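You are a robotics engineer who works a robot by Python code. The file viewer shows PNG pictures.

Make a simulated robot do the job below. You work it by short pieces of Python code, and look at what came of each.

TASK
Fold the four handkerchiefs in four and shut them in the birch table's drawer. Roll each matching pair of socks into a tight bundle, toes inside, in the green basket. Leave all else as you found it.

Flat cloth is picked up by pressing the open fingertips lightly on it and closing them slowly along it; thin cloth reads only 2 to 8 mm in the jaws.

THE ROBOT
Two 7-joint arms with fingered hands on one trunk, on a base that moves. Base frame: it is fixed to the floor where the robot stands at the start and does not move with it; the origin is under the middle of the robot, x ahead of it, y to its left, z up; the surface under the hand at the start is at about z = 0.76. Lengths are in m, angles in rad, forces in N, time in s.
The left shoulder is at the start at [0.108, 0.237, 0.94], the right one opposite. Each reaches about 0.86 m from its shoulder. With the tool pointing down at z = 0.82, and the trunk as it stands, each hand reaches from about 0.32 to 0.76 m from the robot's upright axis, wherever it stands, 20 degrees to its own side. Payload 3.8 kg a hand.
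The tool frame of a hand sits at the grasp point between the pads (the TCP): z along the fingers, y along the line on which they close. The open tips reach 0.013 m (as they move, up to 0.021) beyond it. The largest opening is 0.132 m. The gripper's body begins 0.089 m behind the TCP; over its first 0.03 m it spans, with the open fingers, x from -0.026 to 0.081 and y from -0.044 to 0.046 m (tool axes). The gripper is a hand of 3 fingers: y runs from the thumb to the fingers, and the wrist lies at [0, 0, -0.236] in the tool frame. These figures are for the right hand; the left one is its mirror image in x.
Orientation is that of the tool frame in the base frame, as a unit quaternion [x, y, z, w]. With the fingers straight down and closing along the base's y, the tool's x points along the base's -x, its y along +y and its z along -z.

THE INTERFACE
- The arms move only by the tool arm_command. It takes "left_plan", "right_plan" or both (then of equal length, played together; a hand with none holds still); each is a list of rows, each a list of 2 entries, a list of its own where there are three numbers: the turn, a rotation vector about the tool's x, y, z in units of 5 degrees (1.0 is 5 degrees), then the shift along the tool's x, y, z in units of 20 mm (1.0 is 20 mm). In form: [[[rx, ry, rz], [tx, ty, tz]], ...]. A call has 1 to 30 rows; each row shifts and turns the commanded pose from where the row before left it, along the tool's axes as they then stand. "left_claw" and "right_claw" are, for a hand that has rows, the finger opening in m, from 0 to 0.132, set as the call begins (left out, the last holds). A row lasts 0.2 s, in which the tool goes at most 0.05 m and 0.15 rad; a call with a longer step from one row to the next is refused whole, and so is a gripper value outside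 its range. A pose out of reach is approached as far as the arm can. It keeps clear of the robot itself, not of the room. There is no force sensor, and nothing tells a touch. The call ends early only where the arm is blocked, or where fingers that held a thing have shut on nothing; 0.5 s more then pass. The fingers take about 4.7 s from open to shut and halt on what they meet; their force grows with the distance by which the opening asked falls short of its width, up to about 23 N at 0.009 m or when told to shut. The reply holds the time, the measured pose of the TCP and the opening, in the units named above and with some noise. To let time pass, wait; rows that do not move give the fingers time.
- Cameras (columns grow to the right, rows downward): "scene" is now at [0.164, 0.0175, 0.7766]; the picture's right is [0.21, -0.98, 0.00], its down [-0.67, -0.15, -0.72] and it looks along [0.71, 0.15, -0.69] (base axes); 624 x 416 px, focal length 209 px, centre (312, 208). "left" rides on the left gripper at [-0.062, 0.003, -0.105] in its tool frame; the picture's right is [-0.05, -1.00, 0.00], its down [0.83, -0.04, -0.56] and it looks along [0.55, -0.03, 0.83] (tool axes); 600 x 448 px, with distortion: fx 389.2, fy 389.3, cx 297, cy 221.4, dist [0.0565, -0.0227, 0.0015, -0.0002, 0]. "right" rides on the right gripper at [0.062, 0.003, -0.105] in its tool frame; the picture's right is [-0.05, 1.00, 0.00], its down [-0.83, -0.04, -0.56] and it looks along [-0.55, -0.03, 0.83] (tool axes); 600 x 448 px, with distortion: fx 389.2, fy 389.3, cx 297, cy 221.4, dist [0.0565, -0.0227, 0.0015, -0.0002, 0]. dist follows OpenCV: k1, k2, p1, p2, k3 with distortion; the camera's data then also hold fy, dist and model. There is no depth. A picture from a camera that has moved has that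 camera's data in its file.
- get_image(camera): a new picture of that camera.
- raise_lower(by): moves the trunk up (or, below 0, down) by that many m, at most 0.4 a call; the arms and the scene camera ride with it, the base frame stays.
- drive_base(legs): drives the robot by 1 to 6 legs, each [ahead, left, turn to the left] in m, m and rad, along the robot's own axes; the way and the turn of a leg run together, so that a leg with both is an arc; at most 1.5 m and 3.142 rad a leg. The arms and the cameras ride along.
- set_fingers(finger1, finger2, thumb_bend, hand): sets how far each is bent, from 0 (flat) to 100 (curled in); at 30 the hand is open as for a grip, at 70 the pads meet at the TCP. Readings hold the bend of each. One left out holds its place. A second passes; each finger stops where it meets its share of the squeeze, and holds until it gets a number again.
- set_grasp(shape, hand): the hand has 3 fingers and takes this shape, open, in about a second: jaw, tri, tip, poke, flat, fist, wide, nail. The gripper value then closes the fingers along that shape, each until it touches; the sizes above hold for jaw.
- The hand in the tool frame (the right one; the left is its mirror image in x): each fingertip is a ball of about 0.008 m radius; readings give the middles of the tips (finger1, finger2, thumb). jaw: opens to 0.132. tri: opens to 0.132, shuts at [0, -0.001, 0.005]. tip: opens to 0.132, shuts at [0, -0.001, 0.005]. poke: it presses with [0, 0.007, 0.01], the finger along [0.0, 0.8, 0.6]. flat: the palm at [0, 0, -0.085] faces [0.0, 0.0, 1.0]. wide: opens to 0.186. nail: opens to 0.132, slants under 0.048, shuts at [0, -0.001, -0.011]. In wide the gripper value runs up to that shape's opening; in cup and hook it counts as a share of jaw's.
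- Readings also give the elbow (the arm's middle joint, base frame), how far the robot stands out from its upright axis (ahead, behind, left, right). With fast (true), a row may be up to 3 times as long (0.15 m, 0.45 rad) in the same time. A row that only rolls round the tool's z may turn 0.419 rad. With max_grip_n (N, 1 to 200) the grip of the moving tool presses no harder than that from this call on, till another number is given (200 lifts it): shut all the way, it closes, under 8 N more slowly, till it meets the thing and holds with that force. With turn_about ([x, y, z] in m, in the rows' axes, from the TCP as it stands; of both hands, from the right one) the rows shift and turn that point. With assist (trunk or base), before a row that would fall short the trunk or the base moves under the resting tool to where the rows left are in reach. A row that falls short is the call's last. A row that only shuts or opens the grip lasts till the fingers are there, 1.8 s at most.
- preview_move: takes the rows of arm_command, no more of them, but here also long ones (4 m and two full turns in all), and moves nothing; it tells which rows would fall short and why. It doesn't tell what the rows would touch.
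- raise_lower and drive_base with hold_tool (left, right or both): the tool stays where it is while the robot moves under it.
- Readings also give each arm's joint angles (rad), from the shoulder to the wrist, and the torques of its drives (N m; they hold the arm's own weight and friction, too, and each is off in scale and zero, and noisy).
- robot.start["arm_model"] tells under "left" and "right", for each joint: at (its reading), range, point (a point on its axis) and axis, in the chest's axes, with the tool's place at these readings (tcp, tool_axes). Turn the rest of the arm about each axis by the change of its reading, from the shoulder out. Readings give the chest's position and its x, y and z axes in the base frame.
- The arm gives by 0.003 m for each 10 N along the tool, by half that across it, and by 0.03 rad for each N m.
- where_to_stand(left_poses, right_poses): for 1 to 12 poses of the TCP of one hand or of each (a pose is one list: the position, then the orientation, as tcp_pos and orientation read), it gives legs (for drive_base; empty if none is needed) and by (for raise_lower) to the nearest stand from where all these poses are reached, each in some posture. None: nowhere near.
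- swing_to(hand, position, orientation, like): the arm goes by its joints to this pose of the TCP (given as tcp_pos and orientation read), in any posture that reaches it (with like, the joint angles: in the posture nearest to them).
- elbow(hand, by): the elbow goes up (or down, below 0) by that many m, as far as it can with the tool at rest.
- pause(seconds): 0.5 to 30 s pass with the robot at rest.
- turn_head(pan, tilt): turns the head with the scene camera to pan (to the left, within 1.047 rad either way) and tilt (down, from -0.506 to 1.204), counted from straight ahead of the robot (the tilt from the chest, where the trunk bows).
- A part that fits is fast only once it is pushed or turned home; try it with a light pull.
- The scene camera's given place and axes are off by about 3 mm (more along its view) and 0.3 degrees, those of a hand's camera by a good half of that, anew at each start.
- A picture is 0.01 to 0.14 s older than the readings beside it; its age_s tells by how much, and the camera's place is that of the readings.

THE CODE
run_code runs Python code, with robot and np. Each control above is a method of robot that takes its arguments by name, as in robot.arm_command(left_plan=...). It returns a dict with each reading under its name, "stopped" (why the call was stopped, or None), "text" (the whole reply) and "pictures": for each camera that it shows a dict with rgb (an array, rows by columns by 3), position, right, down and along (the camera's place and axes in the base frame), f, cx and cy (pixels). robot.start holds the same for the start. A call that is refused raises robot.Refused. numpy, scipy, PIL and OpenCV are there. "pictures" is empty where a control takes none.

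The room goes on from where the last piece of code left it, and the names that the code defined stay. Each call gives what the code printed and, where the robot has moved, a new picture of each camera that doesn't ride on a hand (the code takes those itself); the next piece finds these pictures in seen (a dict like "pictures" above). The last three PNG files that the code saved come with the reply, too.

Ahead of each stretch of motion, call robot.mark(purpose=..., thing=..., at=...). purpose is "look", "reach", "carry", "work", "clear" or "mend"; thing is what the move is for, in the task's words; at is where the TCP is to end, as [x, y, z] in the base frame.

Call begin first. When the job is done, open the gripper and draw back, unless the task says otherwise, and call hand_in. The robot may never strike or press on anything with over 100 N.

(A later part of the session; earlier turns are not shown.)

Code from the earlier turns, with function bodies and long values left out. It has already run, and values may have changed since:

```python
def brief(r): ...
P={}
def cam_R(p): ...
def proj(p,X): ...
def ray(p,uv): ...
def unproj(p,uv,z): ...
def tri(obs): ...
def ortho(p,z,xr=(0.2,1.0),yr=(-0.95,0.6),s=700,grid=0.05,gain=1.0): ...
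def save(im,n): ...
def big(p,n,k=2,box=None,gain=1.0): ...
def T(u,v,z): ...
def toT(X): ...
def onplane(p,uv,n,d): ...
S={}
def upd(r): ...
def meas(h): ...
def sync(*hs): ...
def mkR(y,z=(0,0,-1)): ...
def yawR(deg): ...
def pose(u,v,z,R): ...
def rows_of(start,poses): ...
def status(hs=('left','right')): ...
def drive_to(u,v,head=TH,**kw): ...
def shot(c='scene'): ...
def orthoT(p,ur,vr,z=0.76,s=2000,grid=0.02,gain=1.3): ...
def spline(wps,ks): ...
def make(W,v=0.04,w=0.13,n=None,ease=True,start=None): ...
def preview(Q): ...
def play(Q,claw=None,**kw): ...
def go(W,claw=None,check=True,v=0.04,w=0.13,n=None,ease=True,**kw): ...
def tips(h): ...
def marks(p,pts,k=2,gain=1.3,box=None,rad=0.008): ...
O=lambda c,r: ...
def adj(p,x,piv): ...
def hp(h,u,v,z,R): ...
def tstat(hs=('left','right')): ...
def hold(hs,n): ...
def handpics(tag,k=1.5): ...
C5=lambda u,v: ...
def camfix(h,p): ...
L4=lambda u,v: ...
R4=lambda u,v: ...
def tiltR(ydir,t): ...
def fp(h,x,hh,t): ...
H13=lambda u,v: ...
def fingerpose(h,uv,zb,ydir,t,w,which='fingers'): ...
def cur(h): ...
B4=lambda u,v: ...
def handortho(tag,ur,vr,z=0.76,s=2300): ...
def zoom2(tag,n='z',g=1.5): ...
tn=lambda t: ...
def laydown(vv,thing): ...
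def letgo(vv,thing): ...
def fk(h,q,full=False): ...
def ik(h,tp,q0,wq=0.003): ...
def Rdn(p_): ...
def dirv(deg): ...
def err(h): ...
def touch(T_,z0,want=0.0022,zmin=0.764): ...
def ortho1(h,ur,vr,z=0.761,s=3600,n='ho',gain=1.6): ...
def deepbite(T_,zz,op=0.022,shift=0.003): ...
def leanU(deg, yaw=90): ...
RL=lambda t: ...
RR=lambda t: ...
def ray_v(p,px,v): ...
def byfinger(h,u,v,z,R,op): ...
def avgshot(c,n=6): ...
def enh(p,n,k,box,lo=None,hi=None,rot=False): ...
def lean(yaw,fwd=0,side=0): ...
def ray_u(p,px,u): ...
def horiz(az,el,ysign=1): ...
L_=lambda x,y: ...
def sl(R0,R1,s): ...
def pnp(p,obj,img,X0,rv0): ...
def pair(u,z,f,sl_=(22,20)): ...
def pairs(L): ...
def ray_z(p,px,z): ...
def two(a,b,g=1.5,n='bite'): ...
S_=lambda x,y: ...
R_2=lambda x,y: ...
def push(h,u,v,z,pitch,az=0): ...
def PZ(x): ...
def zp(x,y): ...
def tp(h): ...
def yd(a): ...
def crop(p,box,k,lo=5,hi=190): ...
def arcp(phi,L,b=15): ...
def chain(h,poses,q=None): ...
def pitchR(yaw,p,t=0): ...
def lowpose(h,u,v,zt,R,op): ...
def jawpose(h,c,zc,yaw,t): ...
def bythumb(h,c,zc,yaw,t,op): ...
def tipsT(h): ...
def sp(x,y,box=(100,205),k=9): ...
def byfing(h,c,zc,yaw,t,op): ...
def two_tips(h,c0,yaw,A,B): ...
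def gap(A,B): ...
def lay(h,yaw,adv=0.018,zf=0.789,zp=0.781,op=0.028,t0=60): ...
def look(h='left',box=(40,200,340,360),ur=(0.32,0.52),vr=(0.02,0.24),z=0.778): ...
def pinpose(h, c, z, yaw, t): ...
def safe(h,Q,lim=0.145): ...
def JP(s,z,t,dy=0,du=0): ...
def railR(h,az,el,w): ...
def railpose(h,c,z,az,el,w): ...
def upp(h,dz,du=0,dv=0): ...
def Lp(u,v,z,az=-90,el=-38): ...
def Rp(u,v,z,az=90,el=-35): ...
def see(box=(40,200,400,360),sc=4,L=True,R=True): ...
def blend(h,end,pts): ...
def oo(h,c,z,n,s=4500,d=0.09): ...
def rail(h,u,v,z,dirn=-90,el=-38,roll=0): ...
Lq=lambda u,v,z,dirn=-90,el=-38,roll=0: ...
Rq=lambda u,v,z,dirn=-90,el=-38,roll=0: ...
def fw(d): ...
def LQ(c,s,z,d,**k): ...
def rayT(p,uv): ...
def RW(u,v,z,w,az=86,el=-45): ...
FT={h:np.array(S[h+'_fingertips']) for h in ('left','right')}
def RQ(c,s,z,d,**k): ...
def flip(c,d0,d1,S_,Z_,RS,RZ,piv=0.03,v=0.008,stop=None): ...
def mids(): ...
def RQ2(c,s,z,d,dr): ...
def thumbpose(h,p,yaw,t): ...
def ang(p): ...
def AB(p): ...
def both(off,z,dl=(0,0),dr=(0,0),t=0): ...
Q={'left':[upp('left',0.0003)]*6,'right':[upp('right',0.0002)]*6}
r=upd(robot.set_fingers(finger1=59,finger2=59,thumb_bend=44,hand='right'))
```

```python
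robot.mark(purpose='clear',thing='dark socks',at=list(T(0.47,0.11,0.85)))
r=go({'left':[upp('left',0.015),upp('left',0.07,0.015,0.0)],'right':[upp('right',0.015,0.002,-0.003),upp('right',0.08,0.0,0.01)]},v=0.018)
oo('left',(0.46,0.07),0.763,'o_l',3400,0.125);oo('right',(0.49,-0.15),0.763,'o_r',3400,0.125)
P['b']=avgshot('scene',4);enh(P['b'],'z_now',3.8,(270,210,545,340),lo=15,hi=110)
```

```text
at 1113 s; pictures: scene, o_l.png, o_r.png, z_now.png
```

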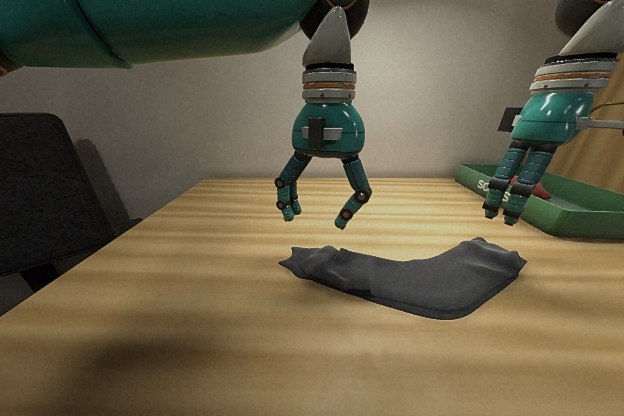

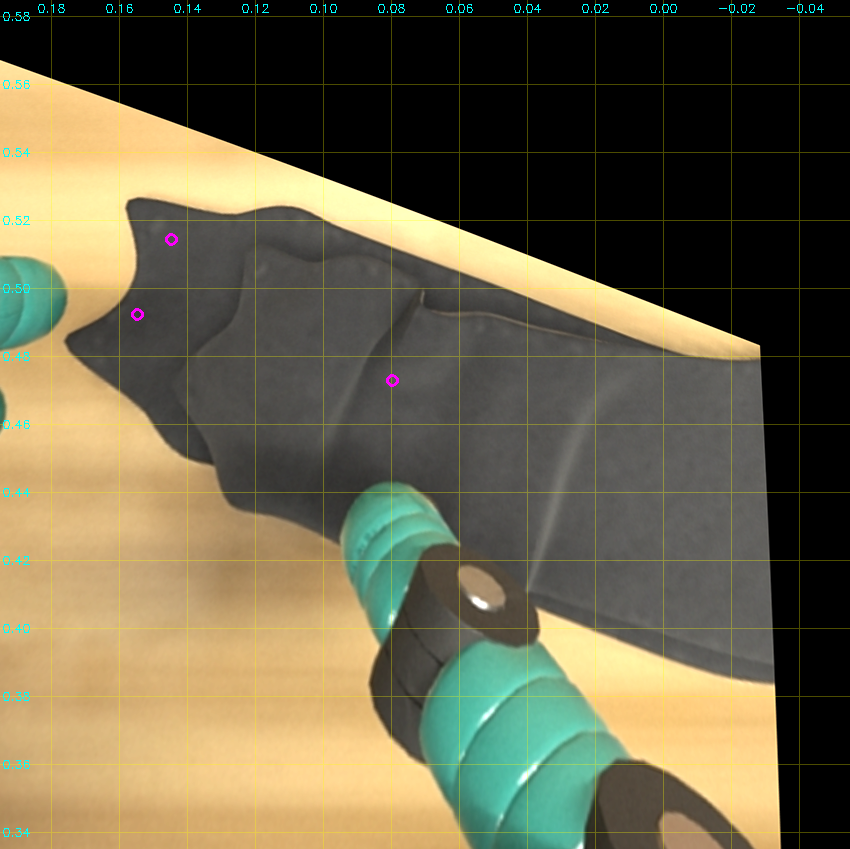

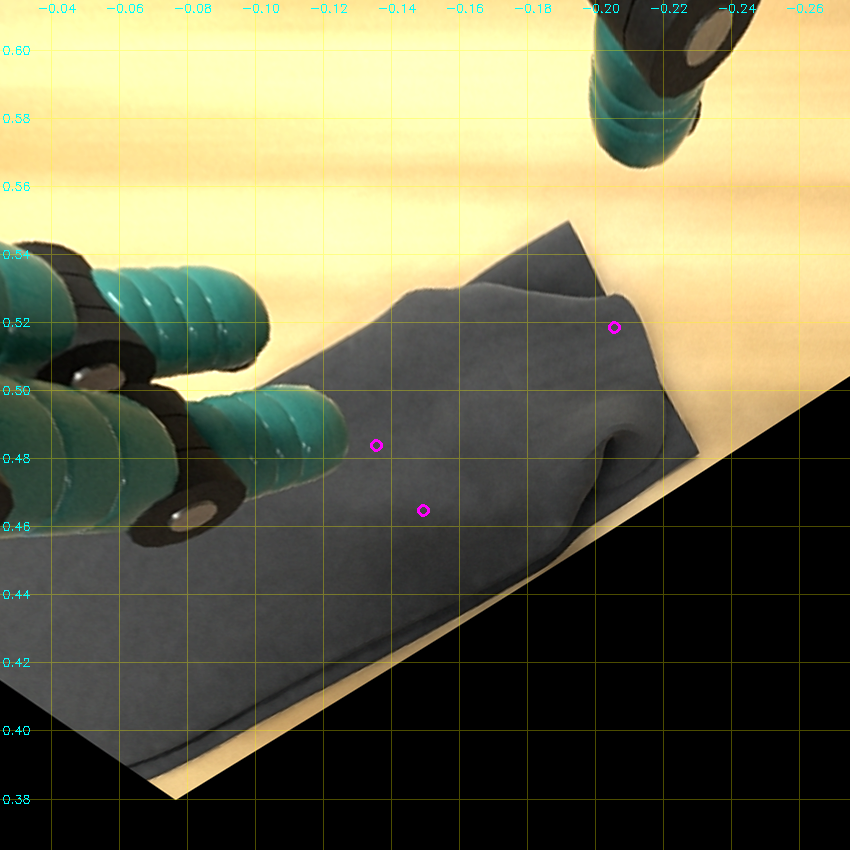

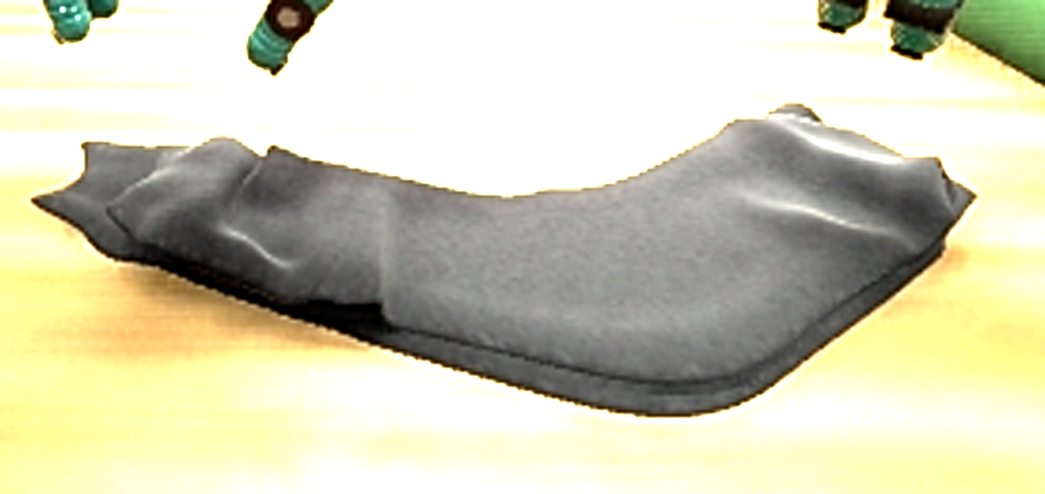

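```python
print(FT);print(S['left_fingertips'],S['left_bend'],S['right_fingertips'],S['right_bend'])
E0=np.array([0.501,0.158]);d0=-112;f0=fw(d0)
def RQ(c,s,z,d,**k): p=np.array(c)+fw(d)*s;return Rq(p[0],p[1],z,max(min(d,-62),-112),**k)
W={'right':[jawpose('right',E0+f0*0.01,0.83,68,0),jawpose('right',E0+f0*0.01,0.77,68,4),jawpose('right',E0+f0*0.07,0.785,68,-46),RQ(E0,0.11,0.82,d0),RQ(E0,0.08,0.776,d0),RQ(E0,0.16,0.78,d0)],
   'left':[LQ(E0,-0.10,0.86,d0),LQ(E0,-0.08,0.83,d0),LQ(E0,0.0,0.81,d0),LQ(E0,0.06,0.78,d0),LQ(E0,0.03,0.77,d0),LQ(E0,0.12,0.79,d0)]}
print(preview(make(W,0.05,0.15))[:600])
print({k:v for k,v in S.items() if 'turn about' in k or 'joint angles' in k})
```

```text
{'left': array([[-0.0121, -0.0225, -0.0439],
       [ 0.0122,  0.0272,  0.0055],
       [-0.0004, -0.0295,  0.0039]]), 'right': array([[ 0.0127, -0.0209, -0.0439],
       [-0.0126,  0.0104,  0.0047],
       [ 0.0005, -0.0162,  0.0044]])}
[[-0.0119, 0.0509, 0.0047], [0.0124, 0.0514, 0.0051], [0.0003, -0.0252, 0.0047]] [44.0, 43.0, 60.0] [[0.0115, 0.0262, 0.0049], [-0.0122, 0.0264, 0.0046], [0.0, -0.0507, 0.0044]] [59.0, 59.0, 45.0]
every row is in reach
left fingertips at the last pose, as now bent (base frame): [[0.486, -0.07, 0.809], [0.499, -0.061, 0.791], [0.434, -0.018, 0.786]]
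right fingertips at the last pose, as now bent (base frame): [[0.459, -0.068, 0.802], [0.461, -0.085, 0.785], [0.39, -0.058, 0.767]]
{'left_joint angles': [1.642, 0.511, -1.136, 1.621, 1.342, -1.676, 2.576], 'right_joint angles': [1.37, 1.379, -1.026, 1.909, 1.545, -1.485, -1.333], "left joints allow a turn about the tool's z of": [5.585, -0.524], "right joints allow a turn about the tool's z of": [4.363, -1.571]}
at 1113 s; pictures: scene
```

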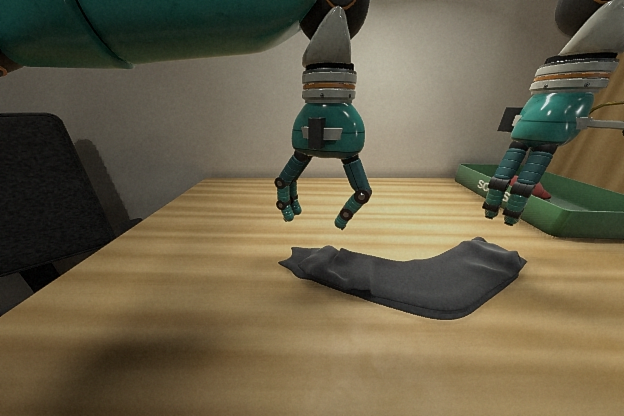

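```python
robot.mark(purpose='reach',thing='dark socks',at=list(T(E0[0],E0[1],0.815)))
gl=LQ(E0,-0.085,0.825,d0);gr=jawpose('right',E0+f0*0.010,0.815,68,3)
W={'left':blend('left',gl,[(0.52,0.20,0.85)]),'right':blend('right',gr,[(0.47,0.02,0.86)])}
r=go(W,claw={'left':0.04,'right':0.037},v=0.035,w=0.13)
r=upd(robot.set_fingers(finger1=100,hand='left'))
FT['left']=np.array(S['left_fingertips']);print(FT['left'],S['left_bend'],S['right_bend'],S['right_opening'])
print(tipsT('right'),err('right'))
oo('right',(0.49,0.13),0.763,'o_r',4500,0.09)
P['a']=avgshot('left',2);big(P['a'],'ll',1.3,gain=1.8)
B=(230,190,400,310);P['b']=avgshot('scene',4);enh(P['b'],'z_now',5.5,B,lo=15,hi=110)
```

```text
[[-0.0116 -0.0133 -0.0165]
 [ 0.0124  0.0279  0.0063]
 [ 0.0001 -0.0291  0.0042]] [84.0, 58.0, 58.0] [59.0, 59.0, 59.0] 0.037
[[0.4969 0.1785 0.8124]
 [0.519  0.1699 0.8128]
 [0.4867 0.1244 0.8163]] [ 0.00033355  0.00080876 -0.00076766]
at 1118 s; pictures: scene, o_r.png, ll.png, z_now.png
```

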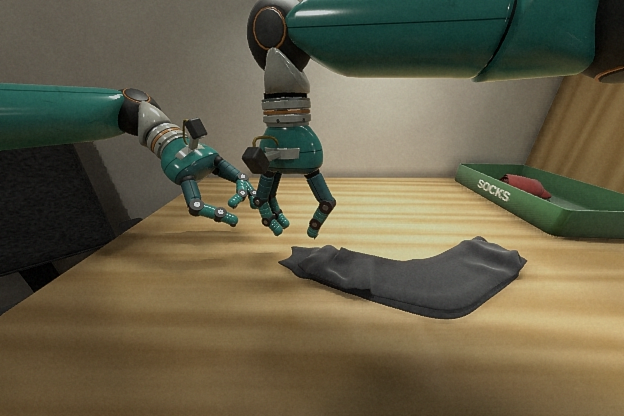

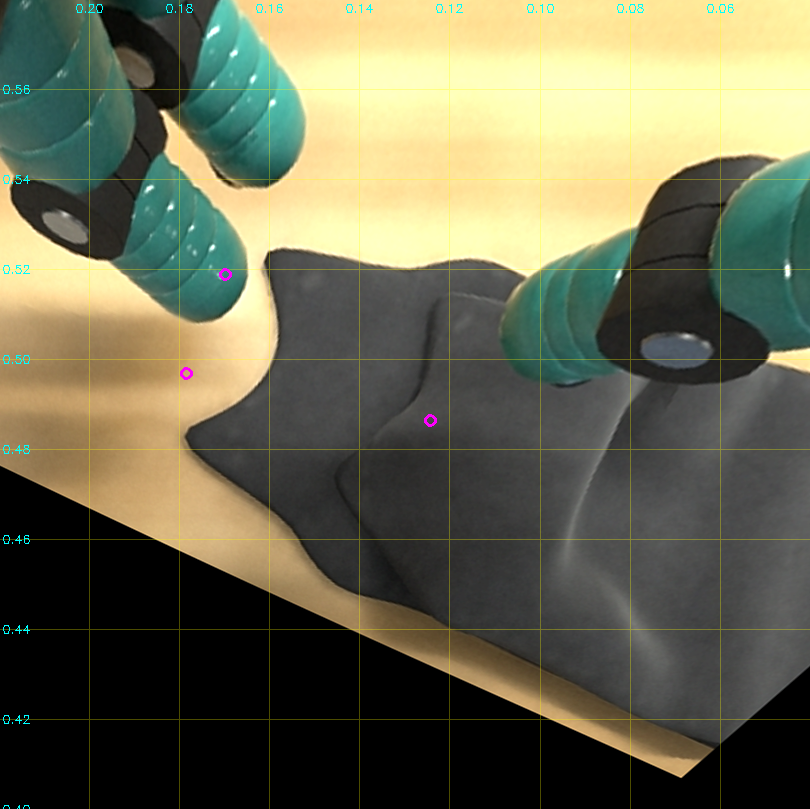

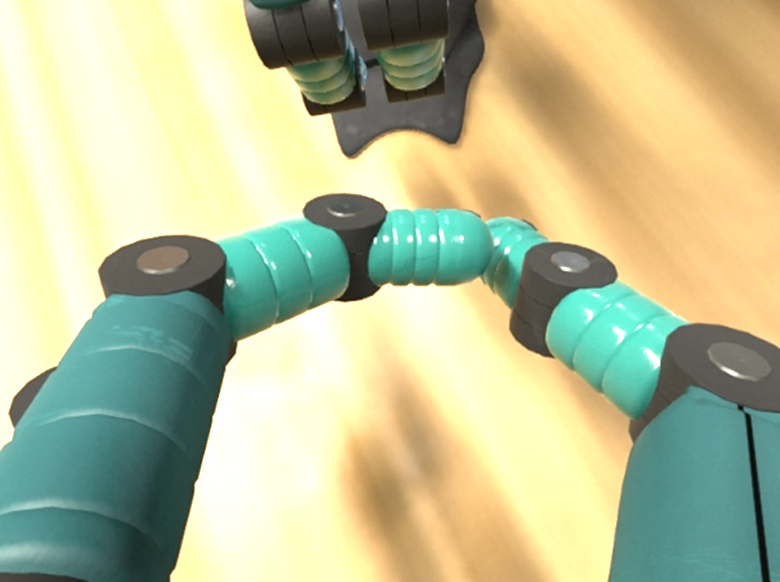

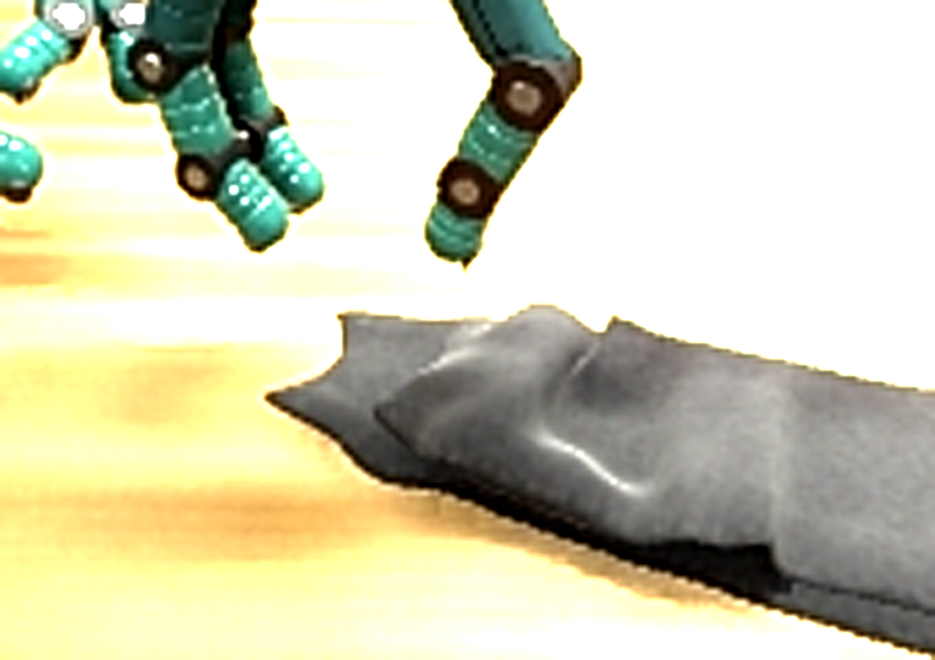

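```python
robot.mark(purpose='work',thing='dark socks',at=list(T(0.47,0.09,0.785)))
cT=np.array([0.4825,0.1205])
r=go({'right':[bythumb('right',cT-f0*0.002,0.785,68,4,0.037),bythumb('right',cT,0.7708,68,3.8,0.037)]},v=0.012)
print(tipsT('right'),err('right'),S['left_bend'])
P['a2']=avgshot('right',2);big(P['a2'],'r0',1.2,gain=1.8)
```

```text
[[0.4922 0.1756 0.7674]
 [0.5142 0.1669 0.7677]
 [0.4819 0.1215 0.7723]] [0.000282   0.00122074 0.00113133] [100.0, 58.0, 38.0]
at 1119 s; pictures: scene, r0.png
```

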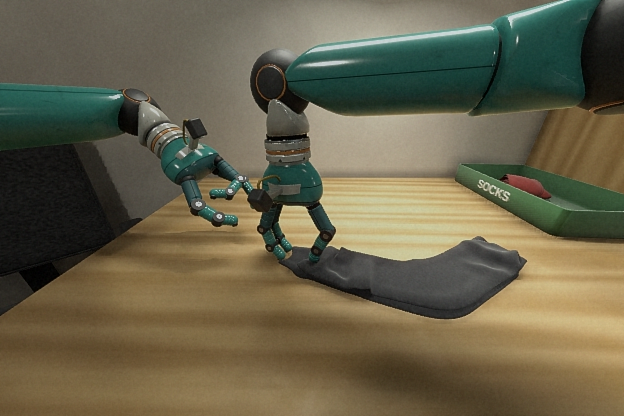

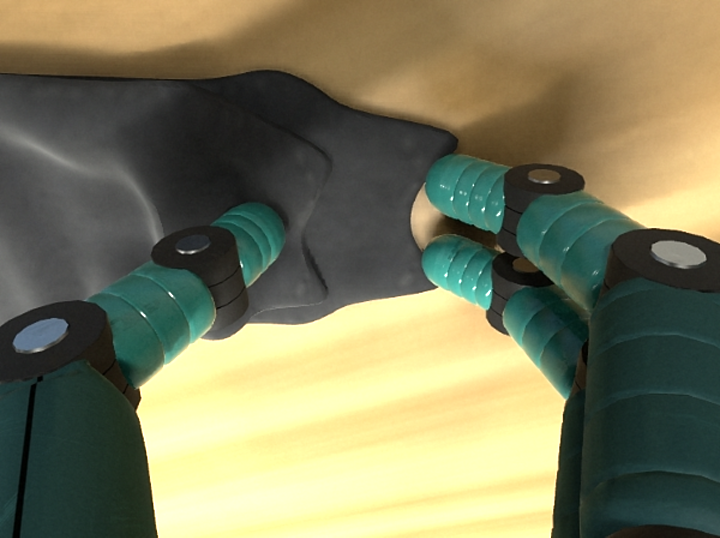

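```python
ops=[0.030,0.024,0.0185,0.013,0.0075,0.003,0.002,0.002,0.002]
Q={'right':[bythumb('right',cT,0.7712,68,min(9,np.degrees(np.arcsin(0.0036/(o+0.017)))),o) for o in ops]}
r=play(Q,{'right':0.002})
print(tipsT('right'),err('right'),S['right_opening'])
P['a2']=avgshot('right',2);big(P['a2'],'rr',1.2,gain=1.8)
P['a']=avgshot('left',2);big(P['a'],'ll',1.3,gain=1.8)
P['b']=avgshot('scene',4);enh(P['b'],'z_now',5.5,B,lo=15,hi=110)
```

```text
[[0.4776 0.1405 0.7671]
 [0.5    0.131  0.7681]
 [0.4831 0.122  0.7714]] [0.00067279 0.00176728 0.00131359] 0.0
at 1122 s; pictures: scene, rr.png, ll.png, z_now.png
```

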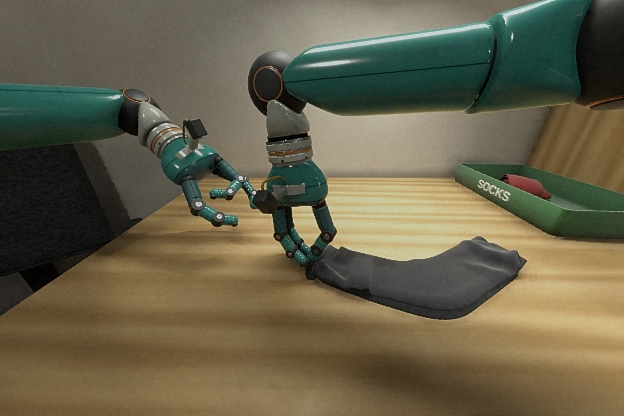

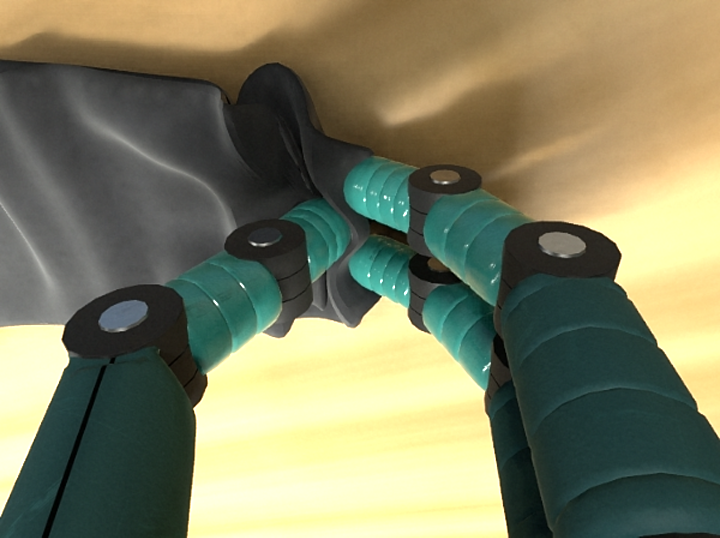

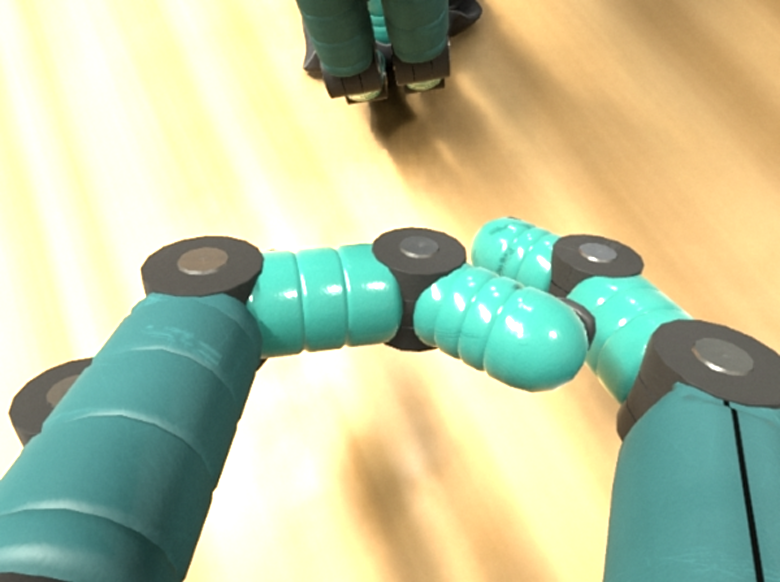

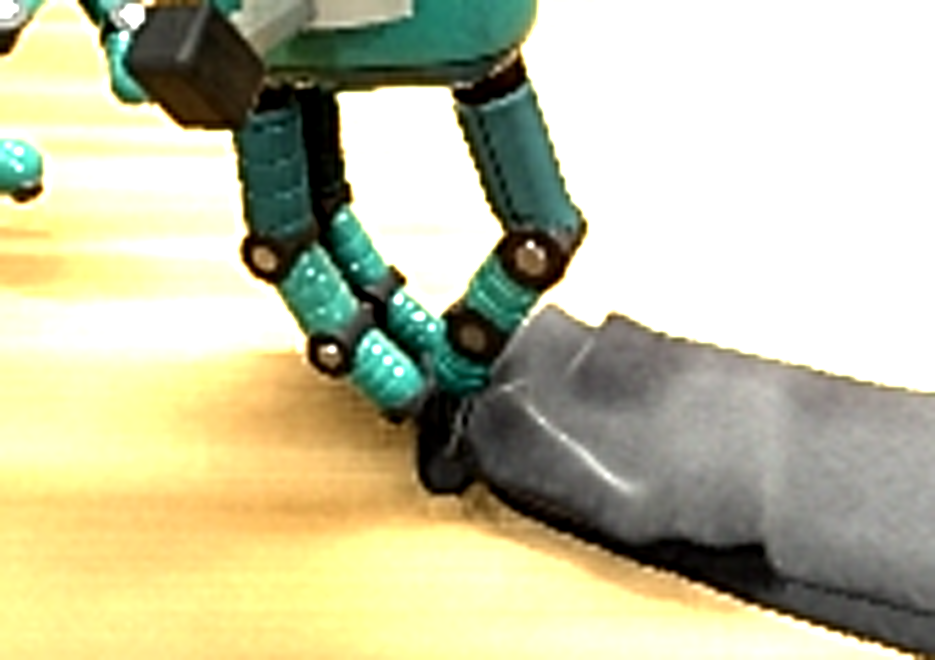

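```python
cP=np.array([0.4855,0.128])
path=[(0.003,0.783,0),(0.014,0.795,-13),(0.030,0.796,-27),(0.046,0.787,-40)]
r=go({'right':[jawpose('right',cP+f0*s_,z,68,t) for s_,z,t in path],'left':[LQ(E0,s_,z,d0) for s_,z in ((-0.078,0.824),(-0.06,0.82),(-0.04,0.815),(-0.015,0.808))]},v=0.012,w=0.1)
print(tipsT('right'),err('right'),S['right_opening'],tipsT('left'))
P['a2']=avgshot('right',2);big(P['a2'],'rr',1.2,gain=1.8)
oo('left',(0.47,0.11),0.77,'o_l',4500,0.09)
P['b']=avgshot('scene',4);enh(P['b'],'z_now',5.5,(250,190,420,310),lo=15,hi=110)
```

```text
[[0.4601 0.096  0.7892]
 [0.4807 0.0856 0.7901]
 [0.466  0.0818 0.7837]] [0.00045198 0.00126152 0.00013141] 0.0 [[0.4933 0.2097 0.8471]
 [0.5335 0.1615 0.807 ]
 [0.4783 0.184  0.8076]]
at 1124 s; pictures: scene, rr.png, o_l.png, z_now.png
```

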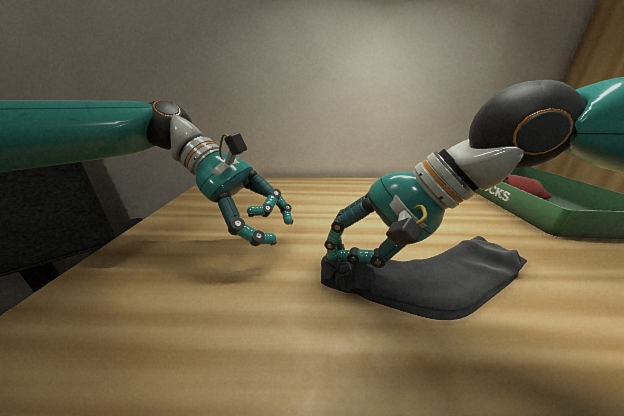

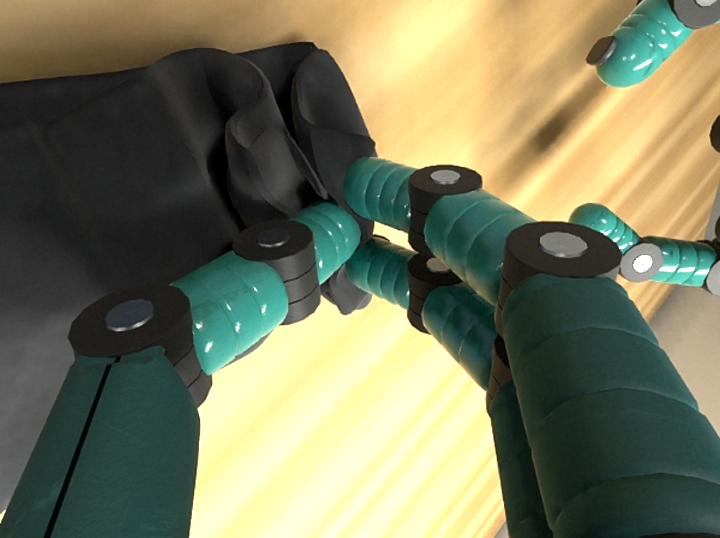

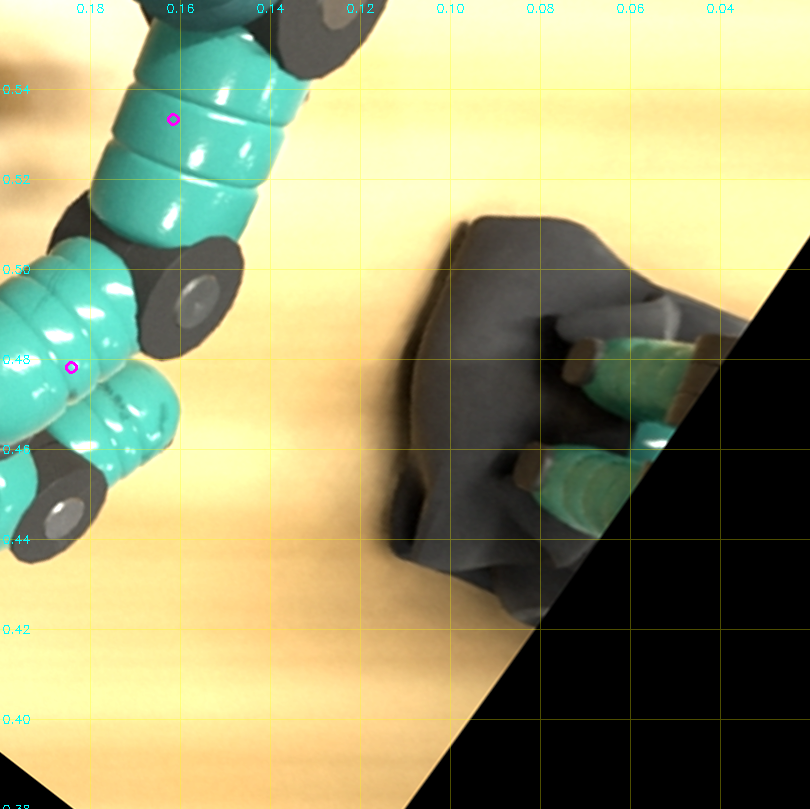

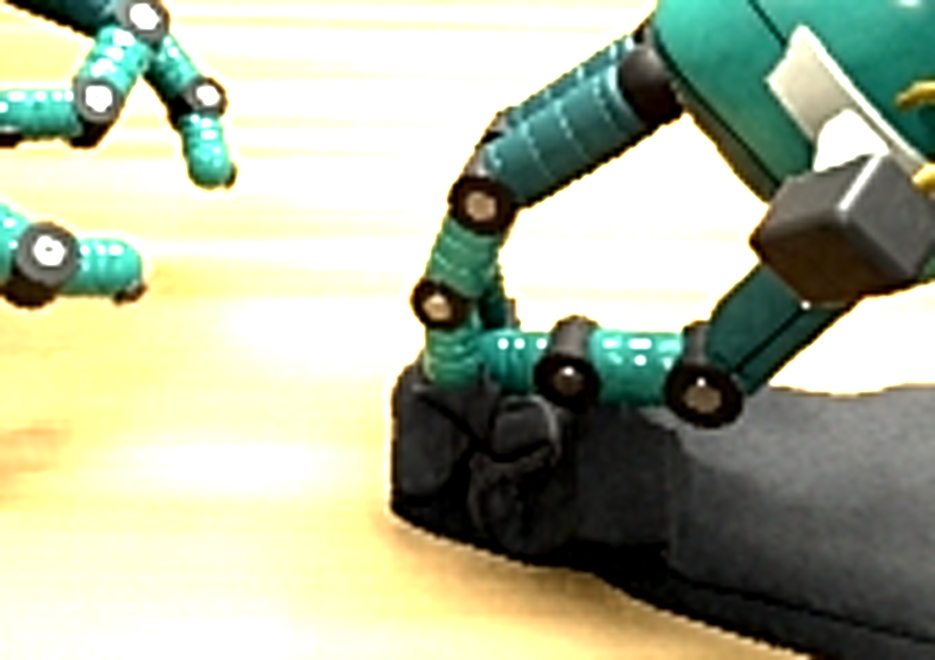

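```python
P['a2']=avgshot('right',5);enh(P['a2'],'rr',3.6,(70,10,360,290),lo=8,hi=75)
P['b']=avgshot('scene',8);enh(P['b'],'z_now',11,(312,240,402,305),lo=8,hi=60)
P['a']=avgshot('left',5);enh(P['a'],'ll',4,(170,0,420,170),lo=5,hi=70)
```

```text
at 1124 s; pictures: rr.png, z_now.png, ll.png
```

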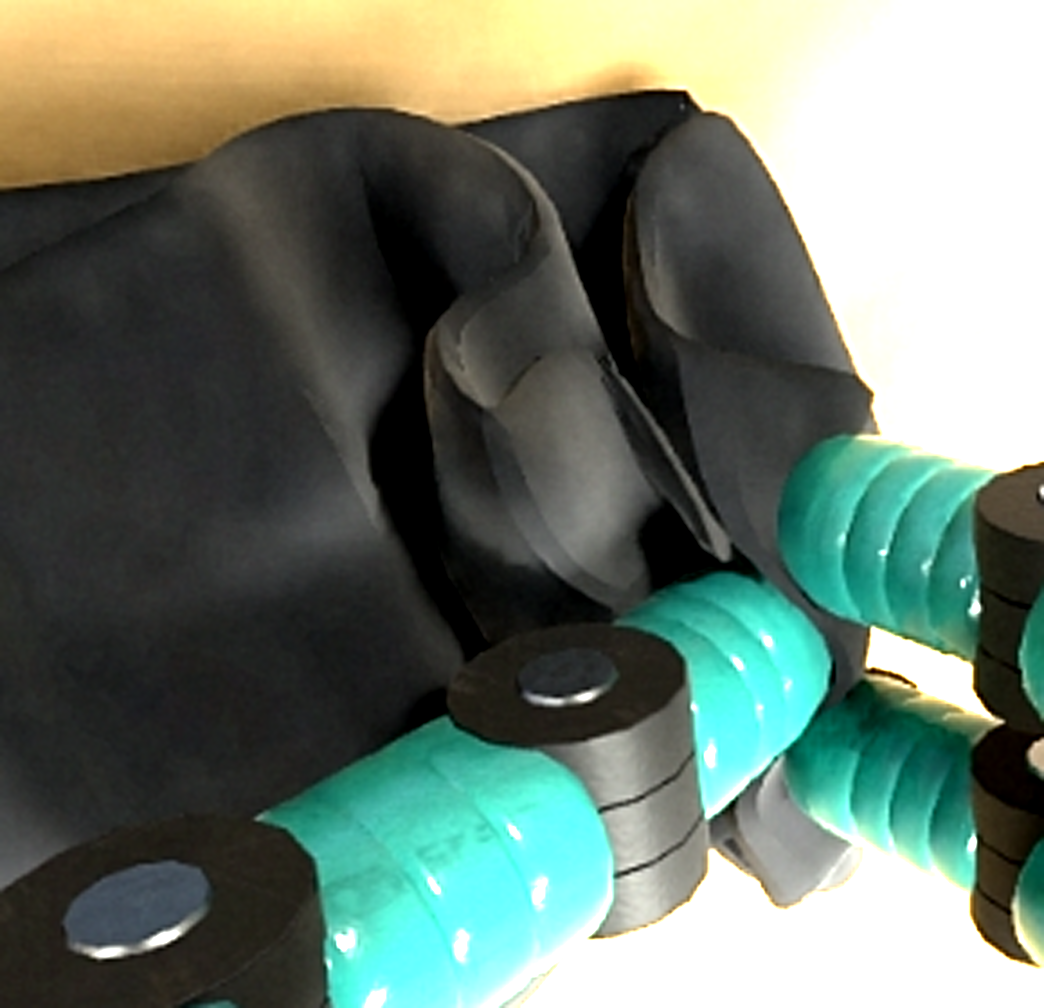

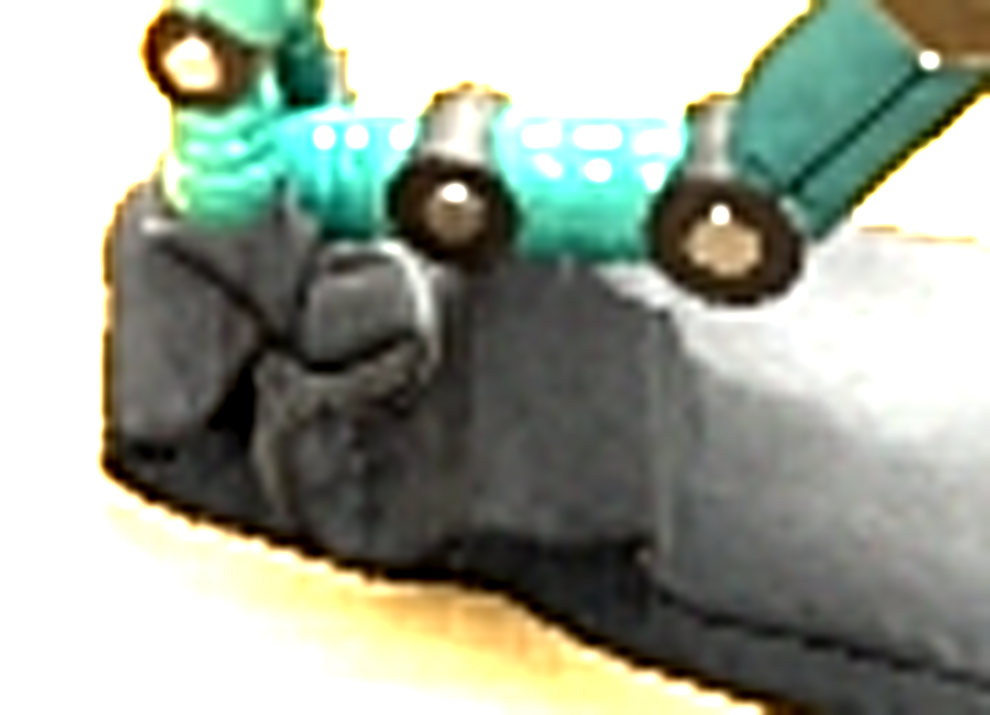

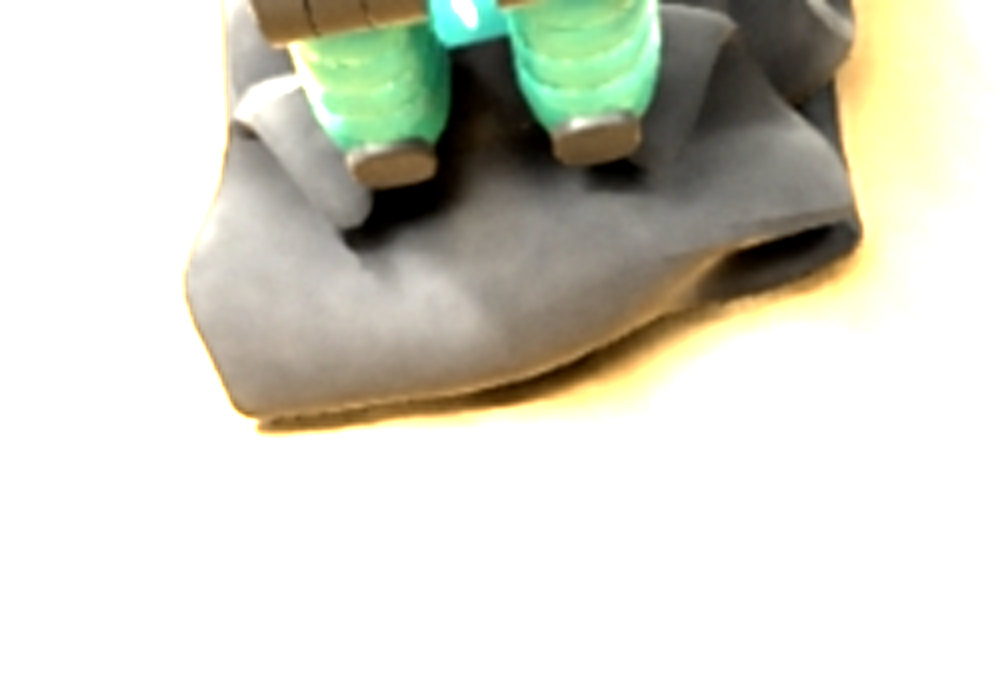

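```python
path=[(0.050,0.796,-41),(0.063,0.798,-43),(0.076,0.790,-45)]
r=go({'right':[jawpose('right',cP+f0*s_,z,68,t) for s_,z,t in path],'left':[LQ(E0,s_,z,d0) for s_,z in ((-0.005,0.807),(0.012,0.806),(0.03,0.804))]},v=0.010,w=0.1)
print(tipsT('right'),err('right'),S['right_opening'],tipsT('left'))
P['a2']=avgshot('right',4);enh(P['a2'],'rr',2.6,(70,0,480,300),lo=8,hi=85)
oo('left',(0.46,0.08),0.772,'o_l',4500,0.09)
P['b']=avgshot('scene',6);enh(P['b'],'z_now',8,(300,225,420,310),lo=8,hi=70)
```

```text
[[0.4485 0.0676 0.7923]
 [0.4691 0.0572 0.793 ]
 [0.4546 0.0539 0.7858]] [ 0.00013119  0.00086845 -0.00033553] 0.0 [[0.4764 0.1689 0.8435]
 [0.5167 0.1207 0.8034]
 [0.4614 0.1431 0.804 ]]
at 1126 s; pictures: scene, rr.png, o_l.png, z_now.png
```

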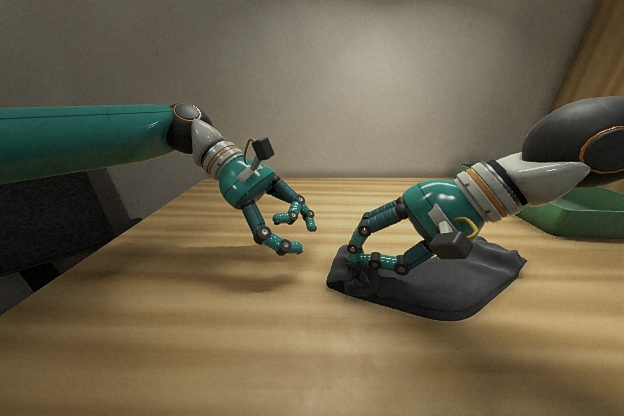

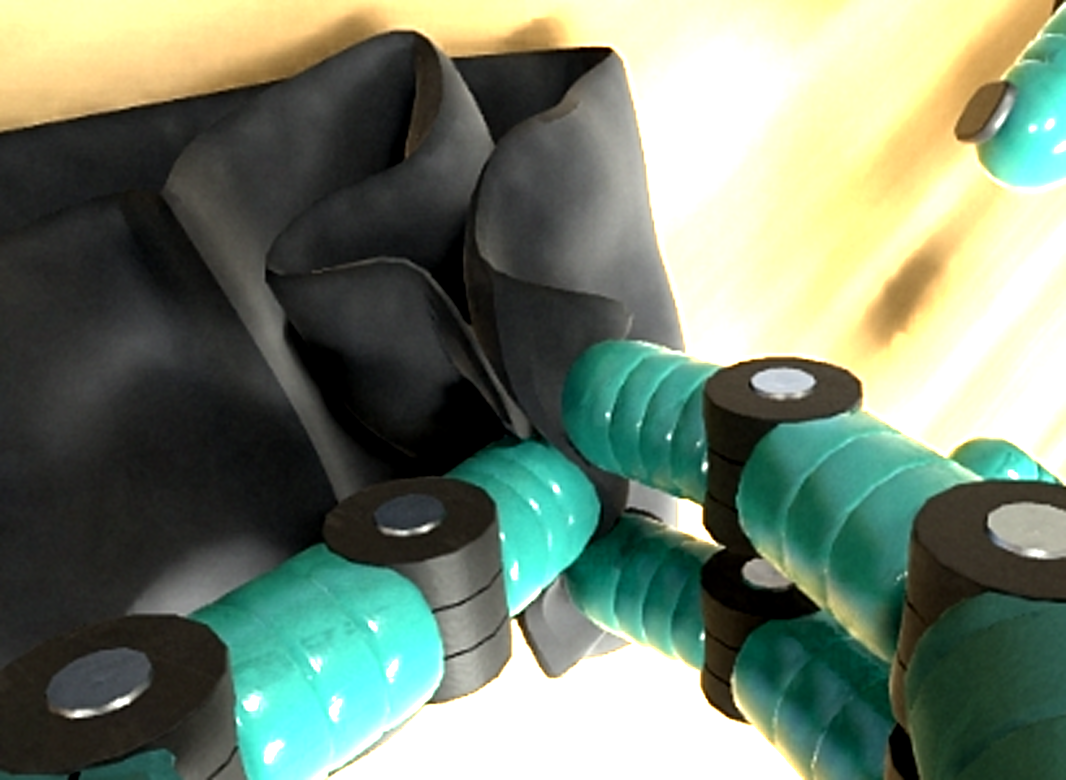

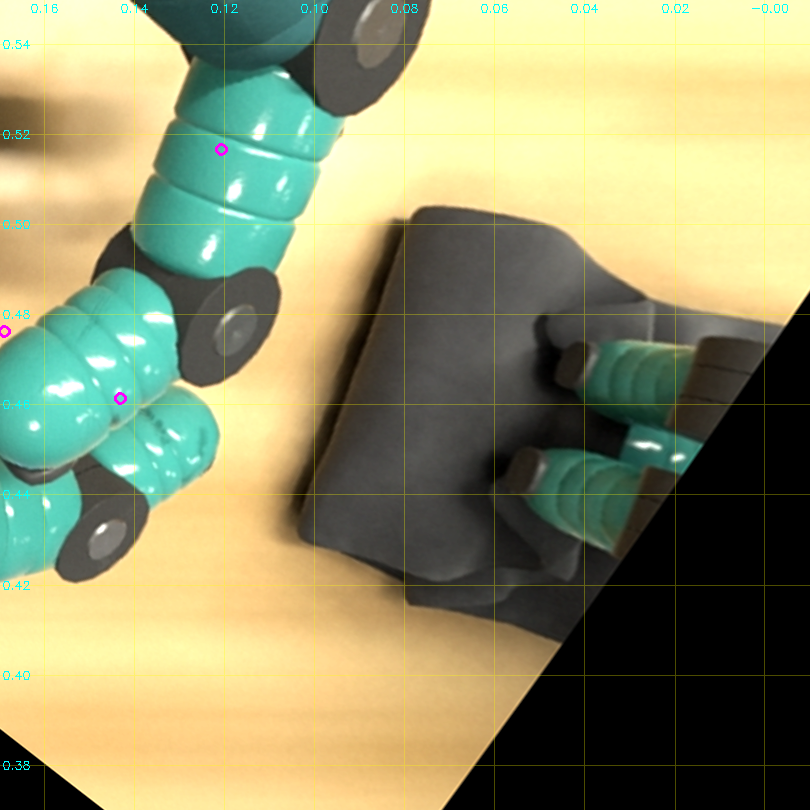

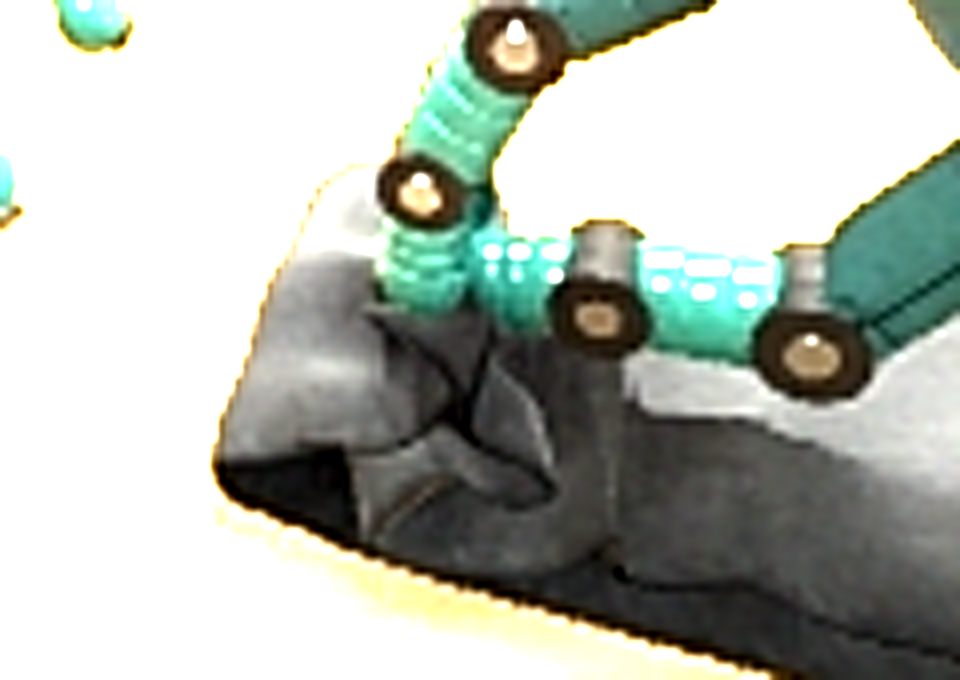

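```python
d1=-109;cF=np.array([0.4665,0.0905])
robot.mark(purpose='work',thing='dark socks',at=list(T(0.459,0.069,0.777)))
r=go({'left':[LQ(cF,-0.005,0.800,d1),LQ(cF,0.014,0.791,d1),LQ(cF,0.022,0.7765,d1)]},v=0.011)
print(tipsT('left')[1:],err('left'),err('right'))
r=upd(robot.set_fingers(finger1=60,finger2=60,thumb_bend=67,hand='right'))
print(tipsT('right'),S['right_bend'])
r=go({'right':[jawpose('right',cP+f0*0.095,0.792,68,-45),jawpose('right',cP+f0*0.115,0.81,66,-45)]},v=0.012)
P['a2']=avgshot('right',4);enh(P['a2'],'rr',2.4,(120,0,560,330),lo=8,hi=85)
oo('left',(0.45,0.06),0.775,'o_l',4500,0.09)
P['b']=avgshot('scene',6);enh(P['b'],'z_now',8,(300,225,420,310),lo=8,hi=70)
```

```text
[[0.4871 0.0607 0.7758]
 [0.4307 0.0802 0.7763]] [ 0.00014196  0.0004519  -0.0006279 ] [-2.95253887e-07  1.04931219e-03 -4.35533906e-04]
[[0.453  0.0792 0.8062]
 [0.4743 0.0709 0.8061]
 [0.4532 0.0491 0.7799]] [60.0, 61.0, 67.0]
at 1131 s; pictures: scene, rr.png, o_l.png, z_now.png
```

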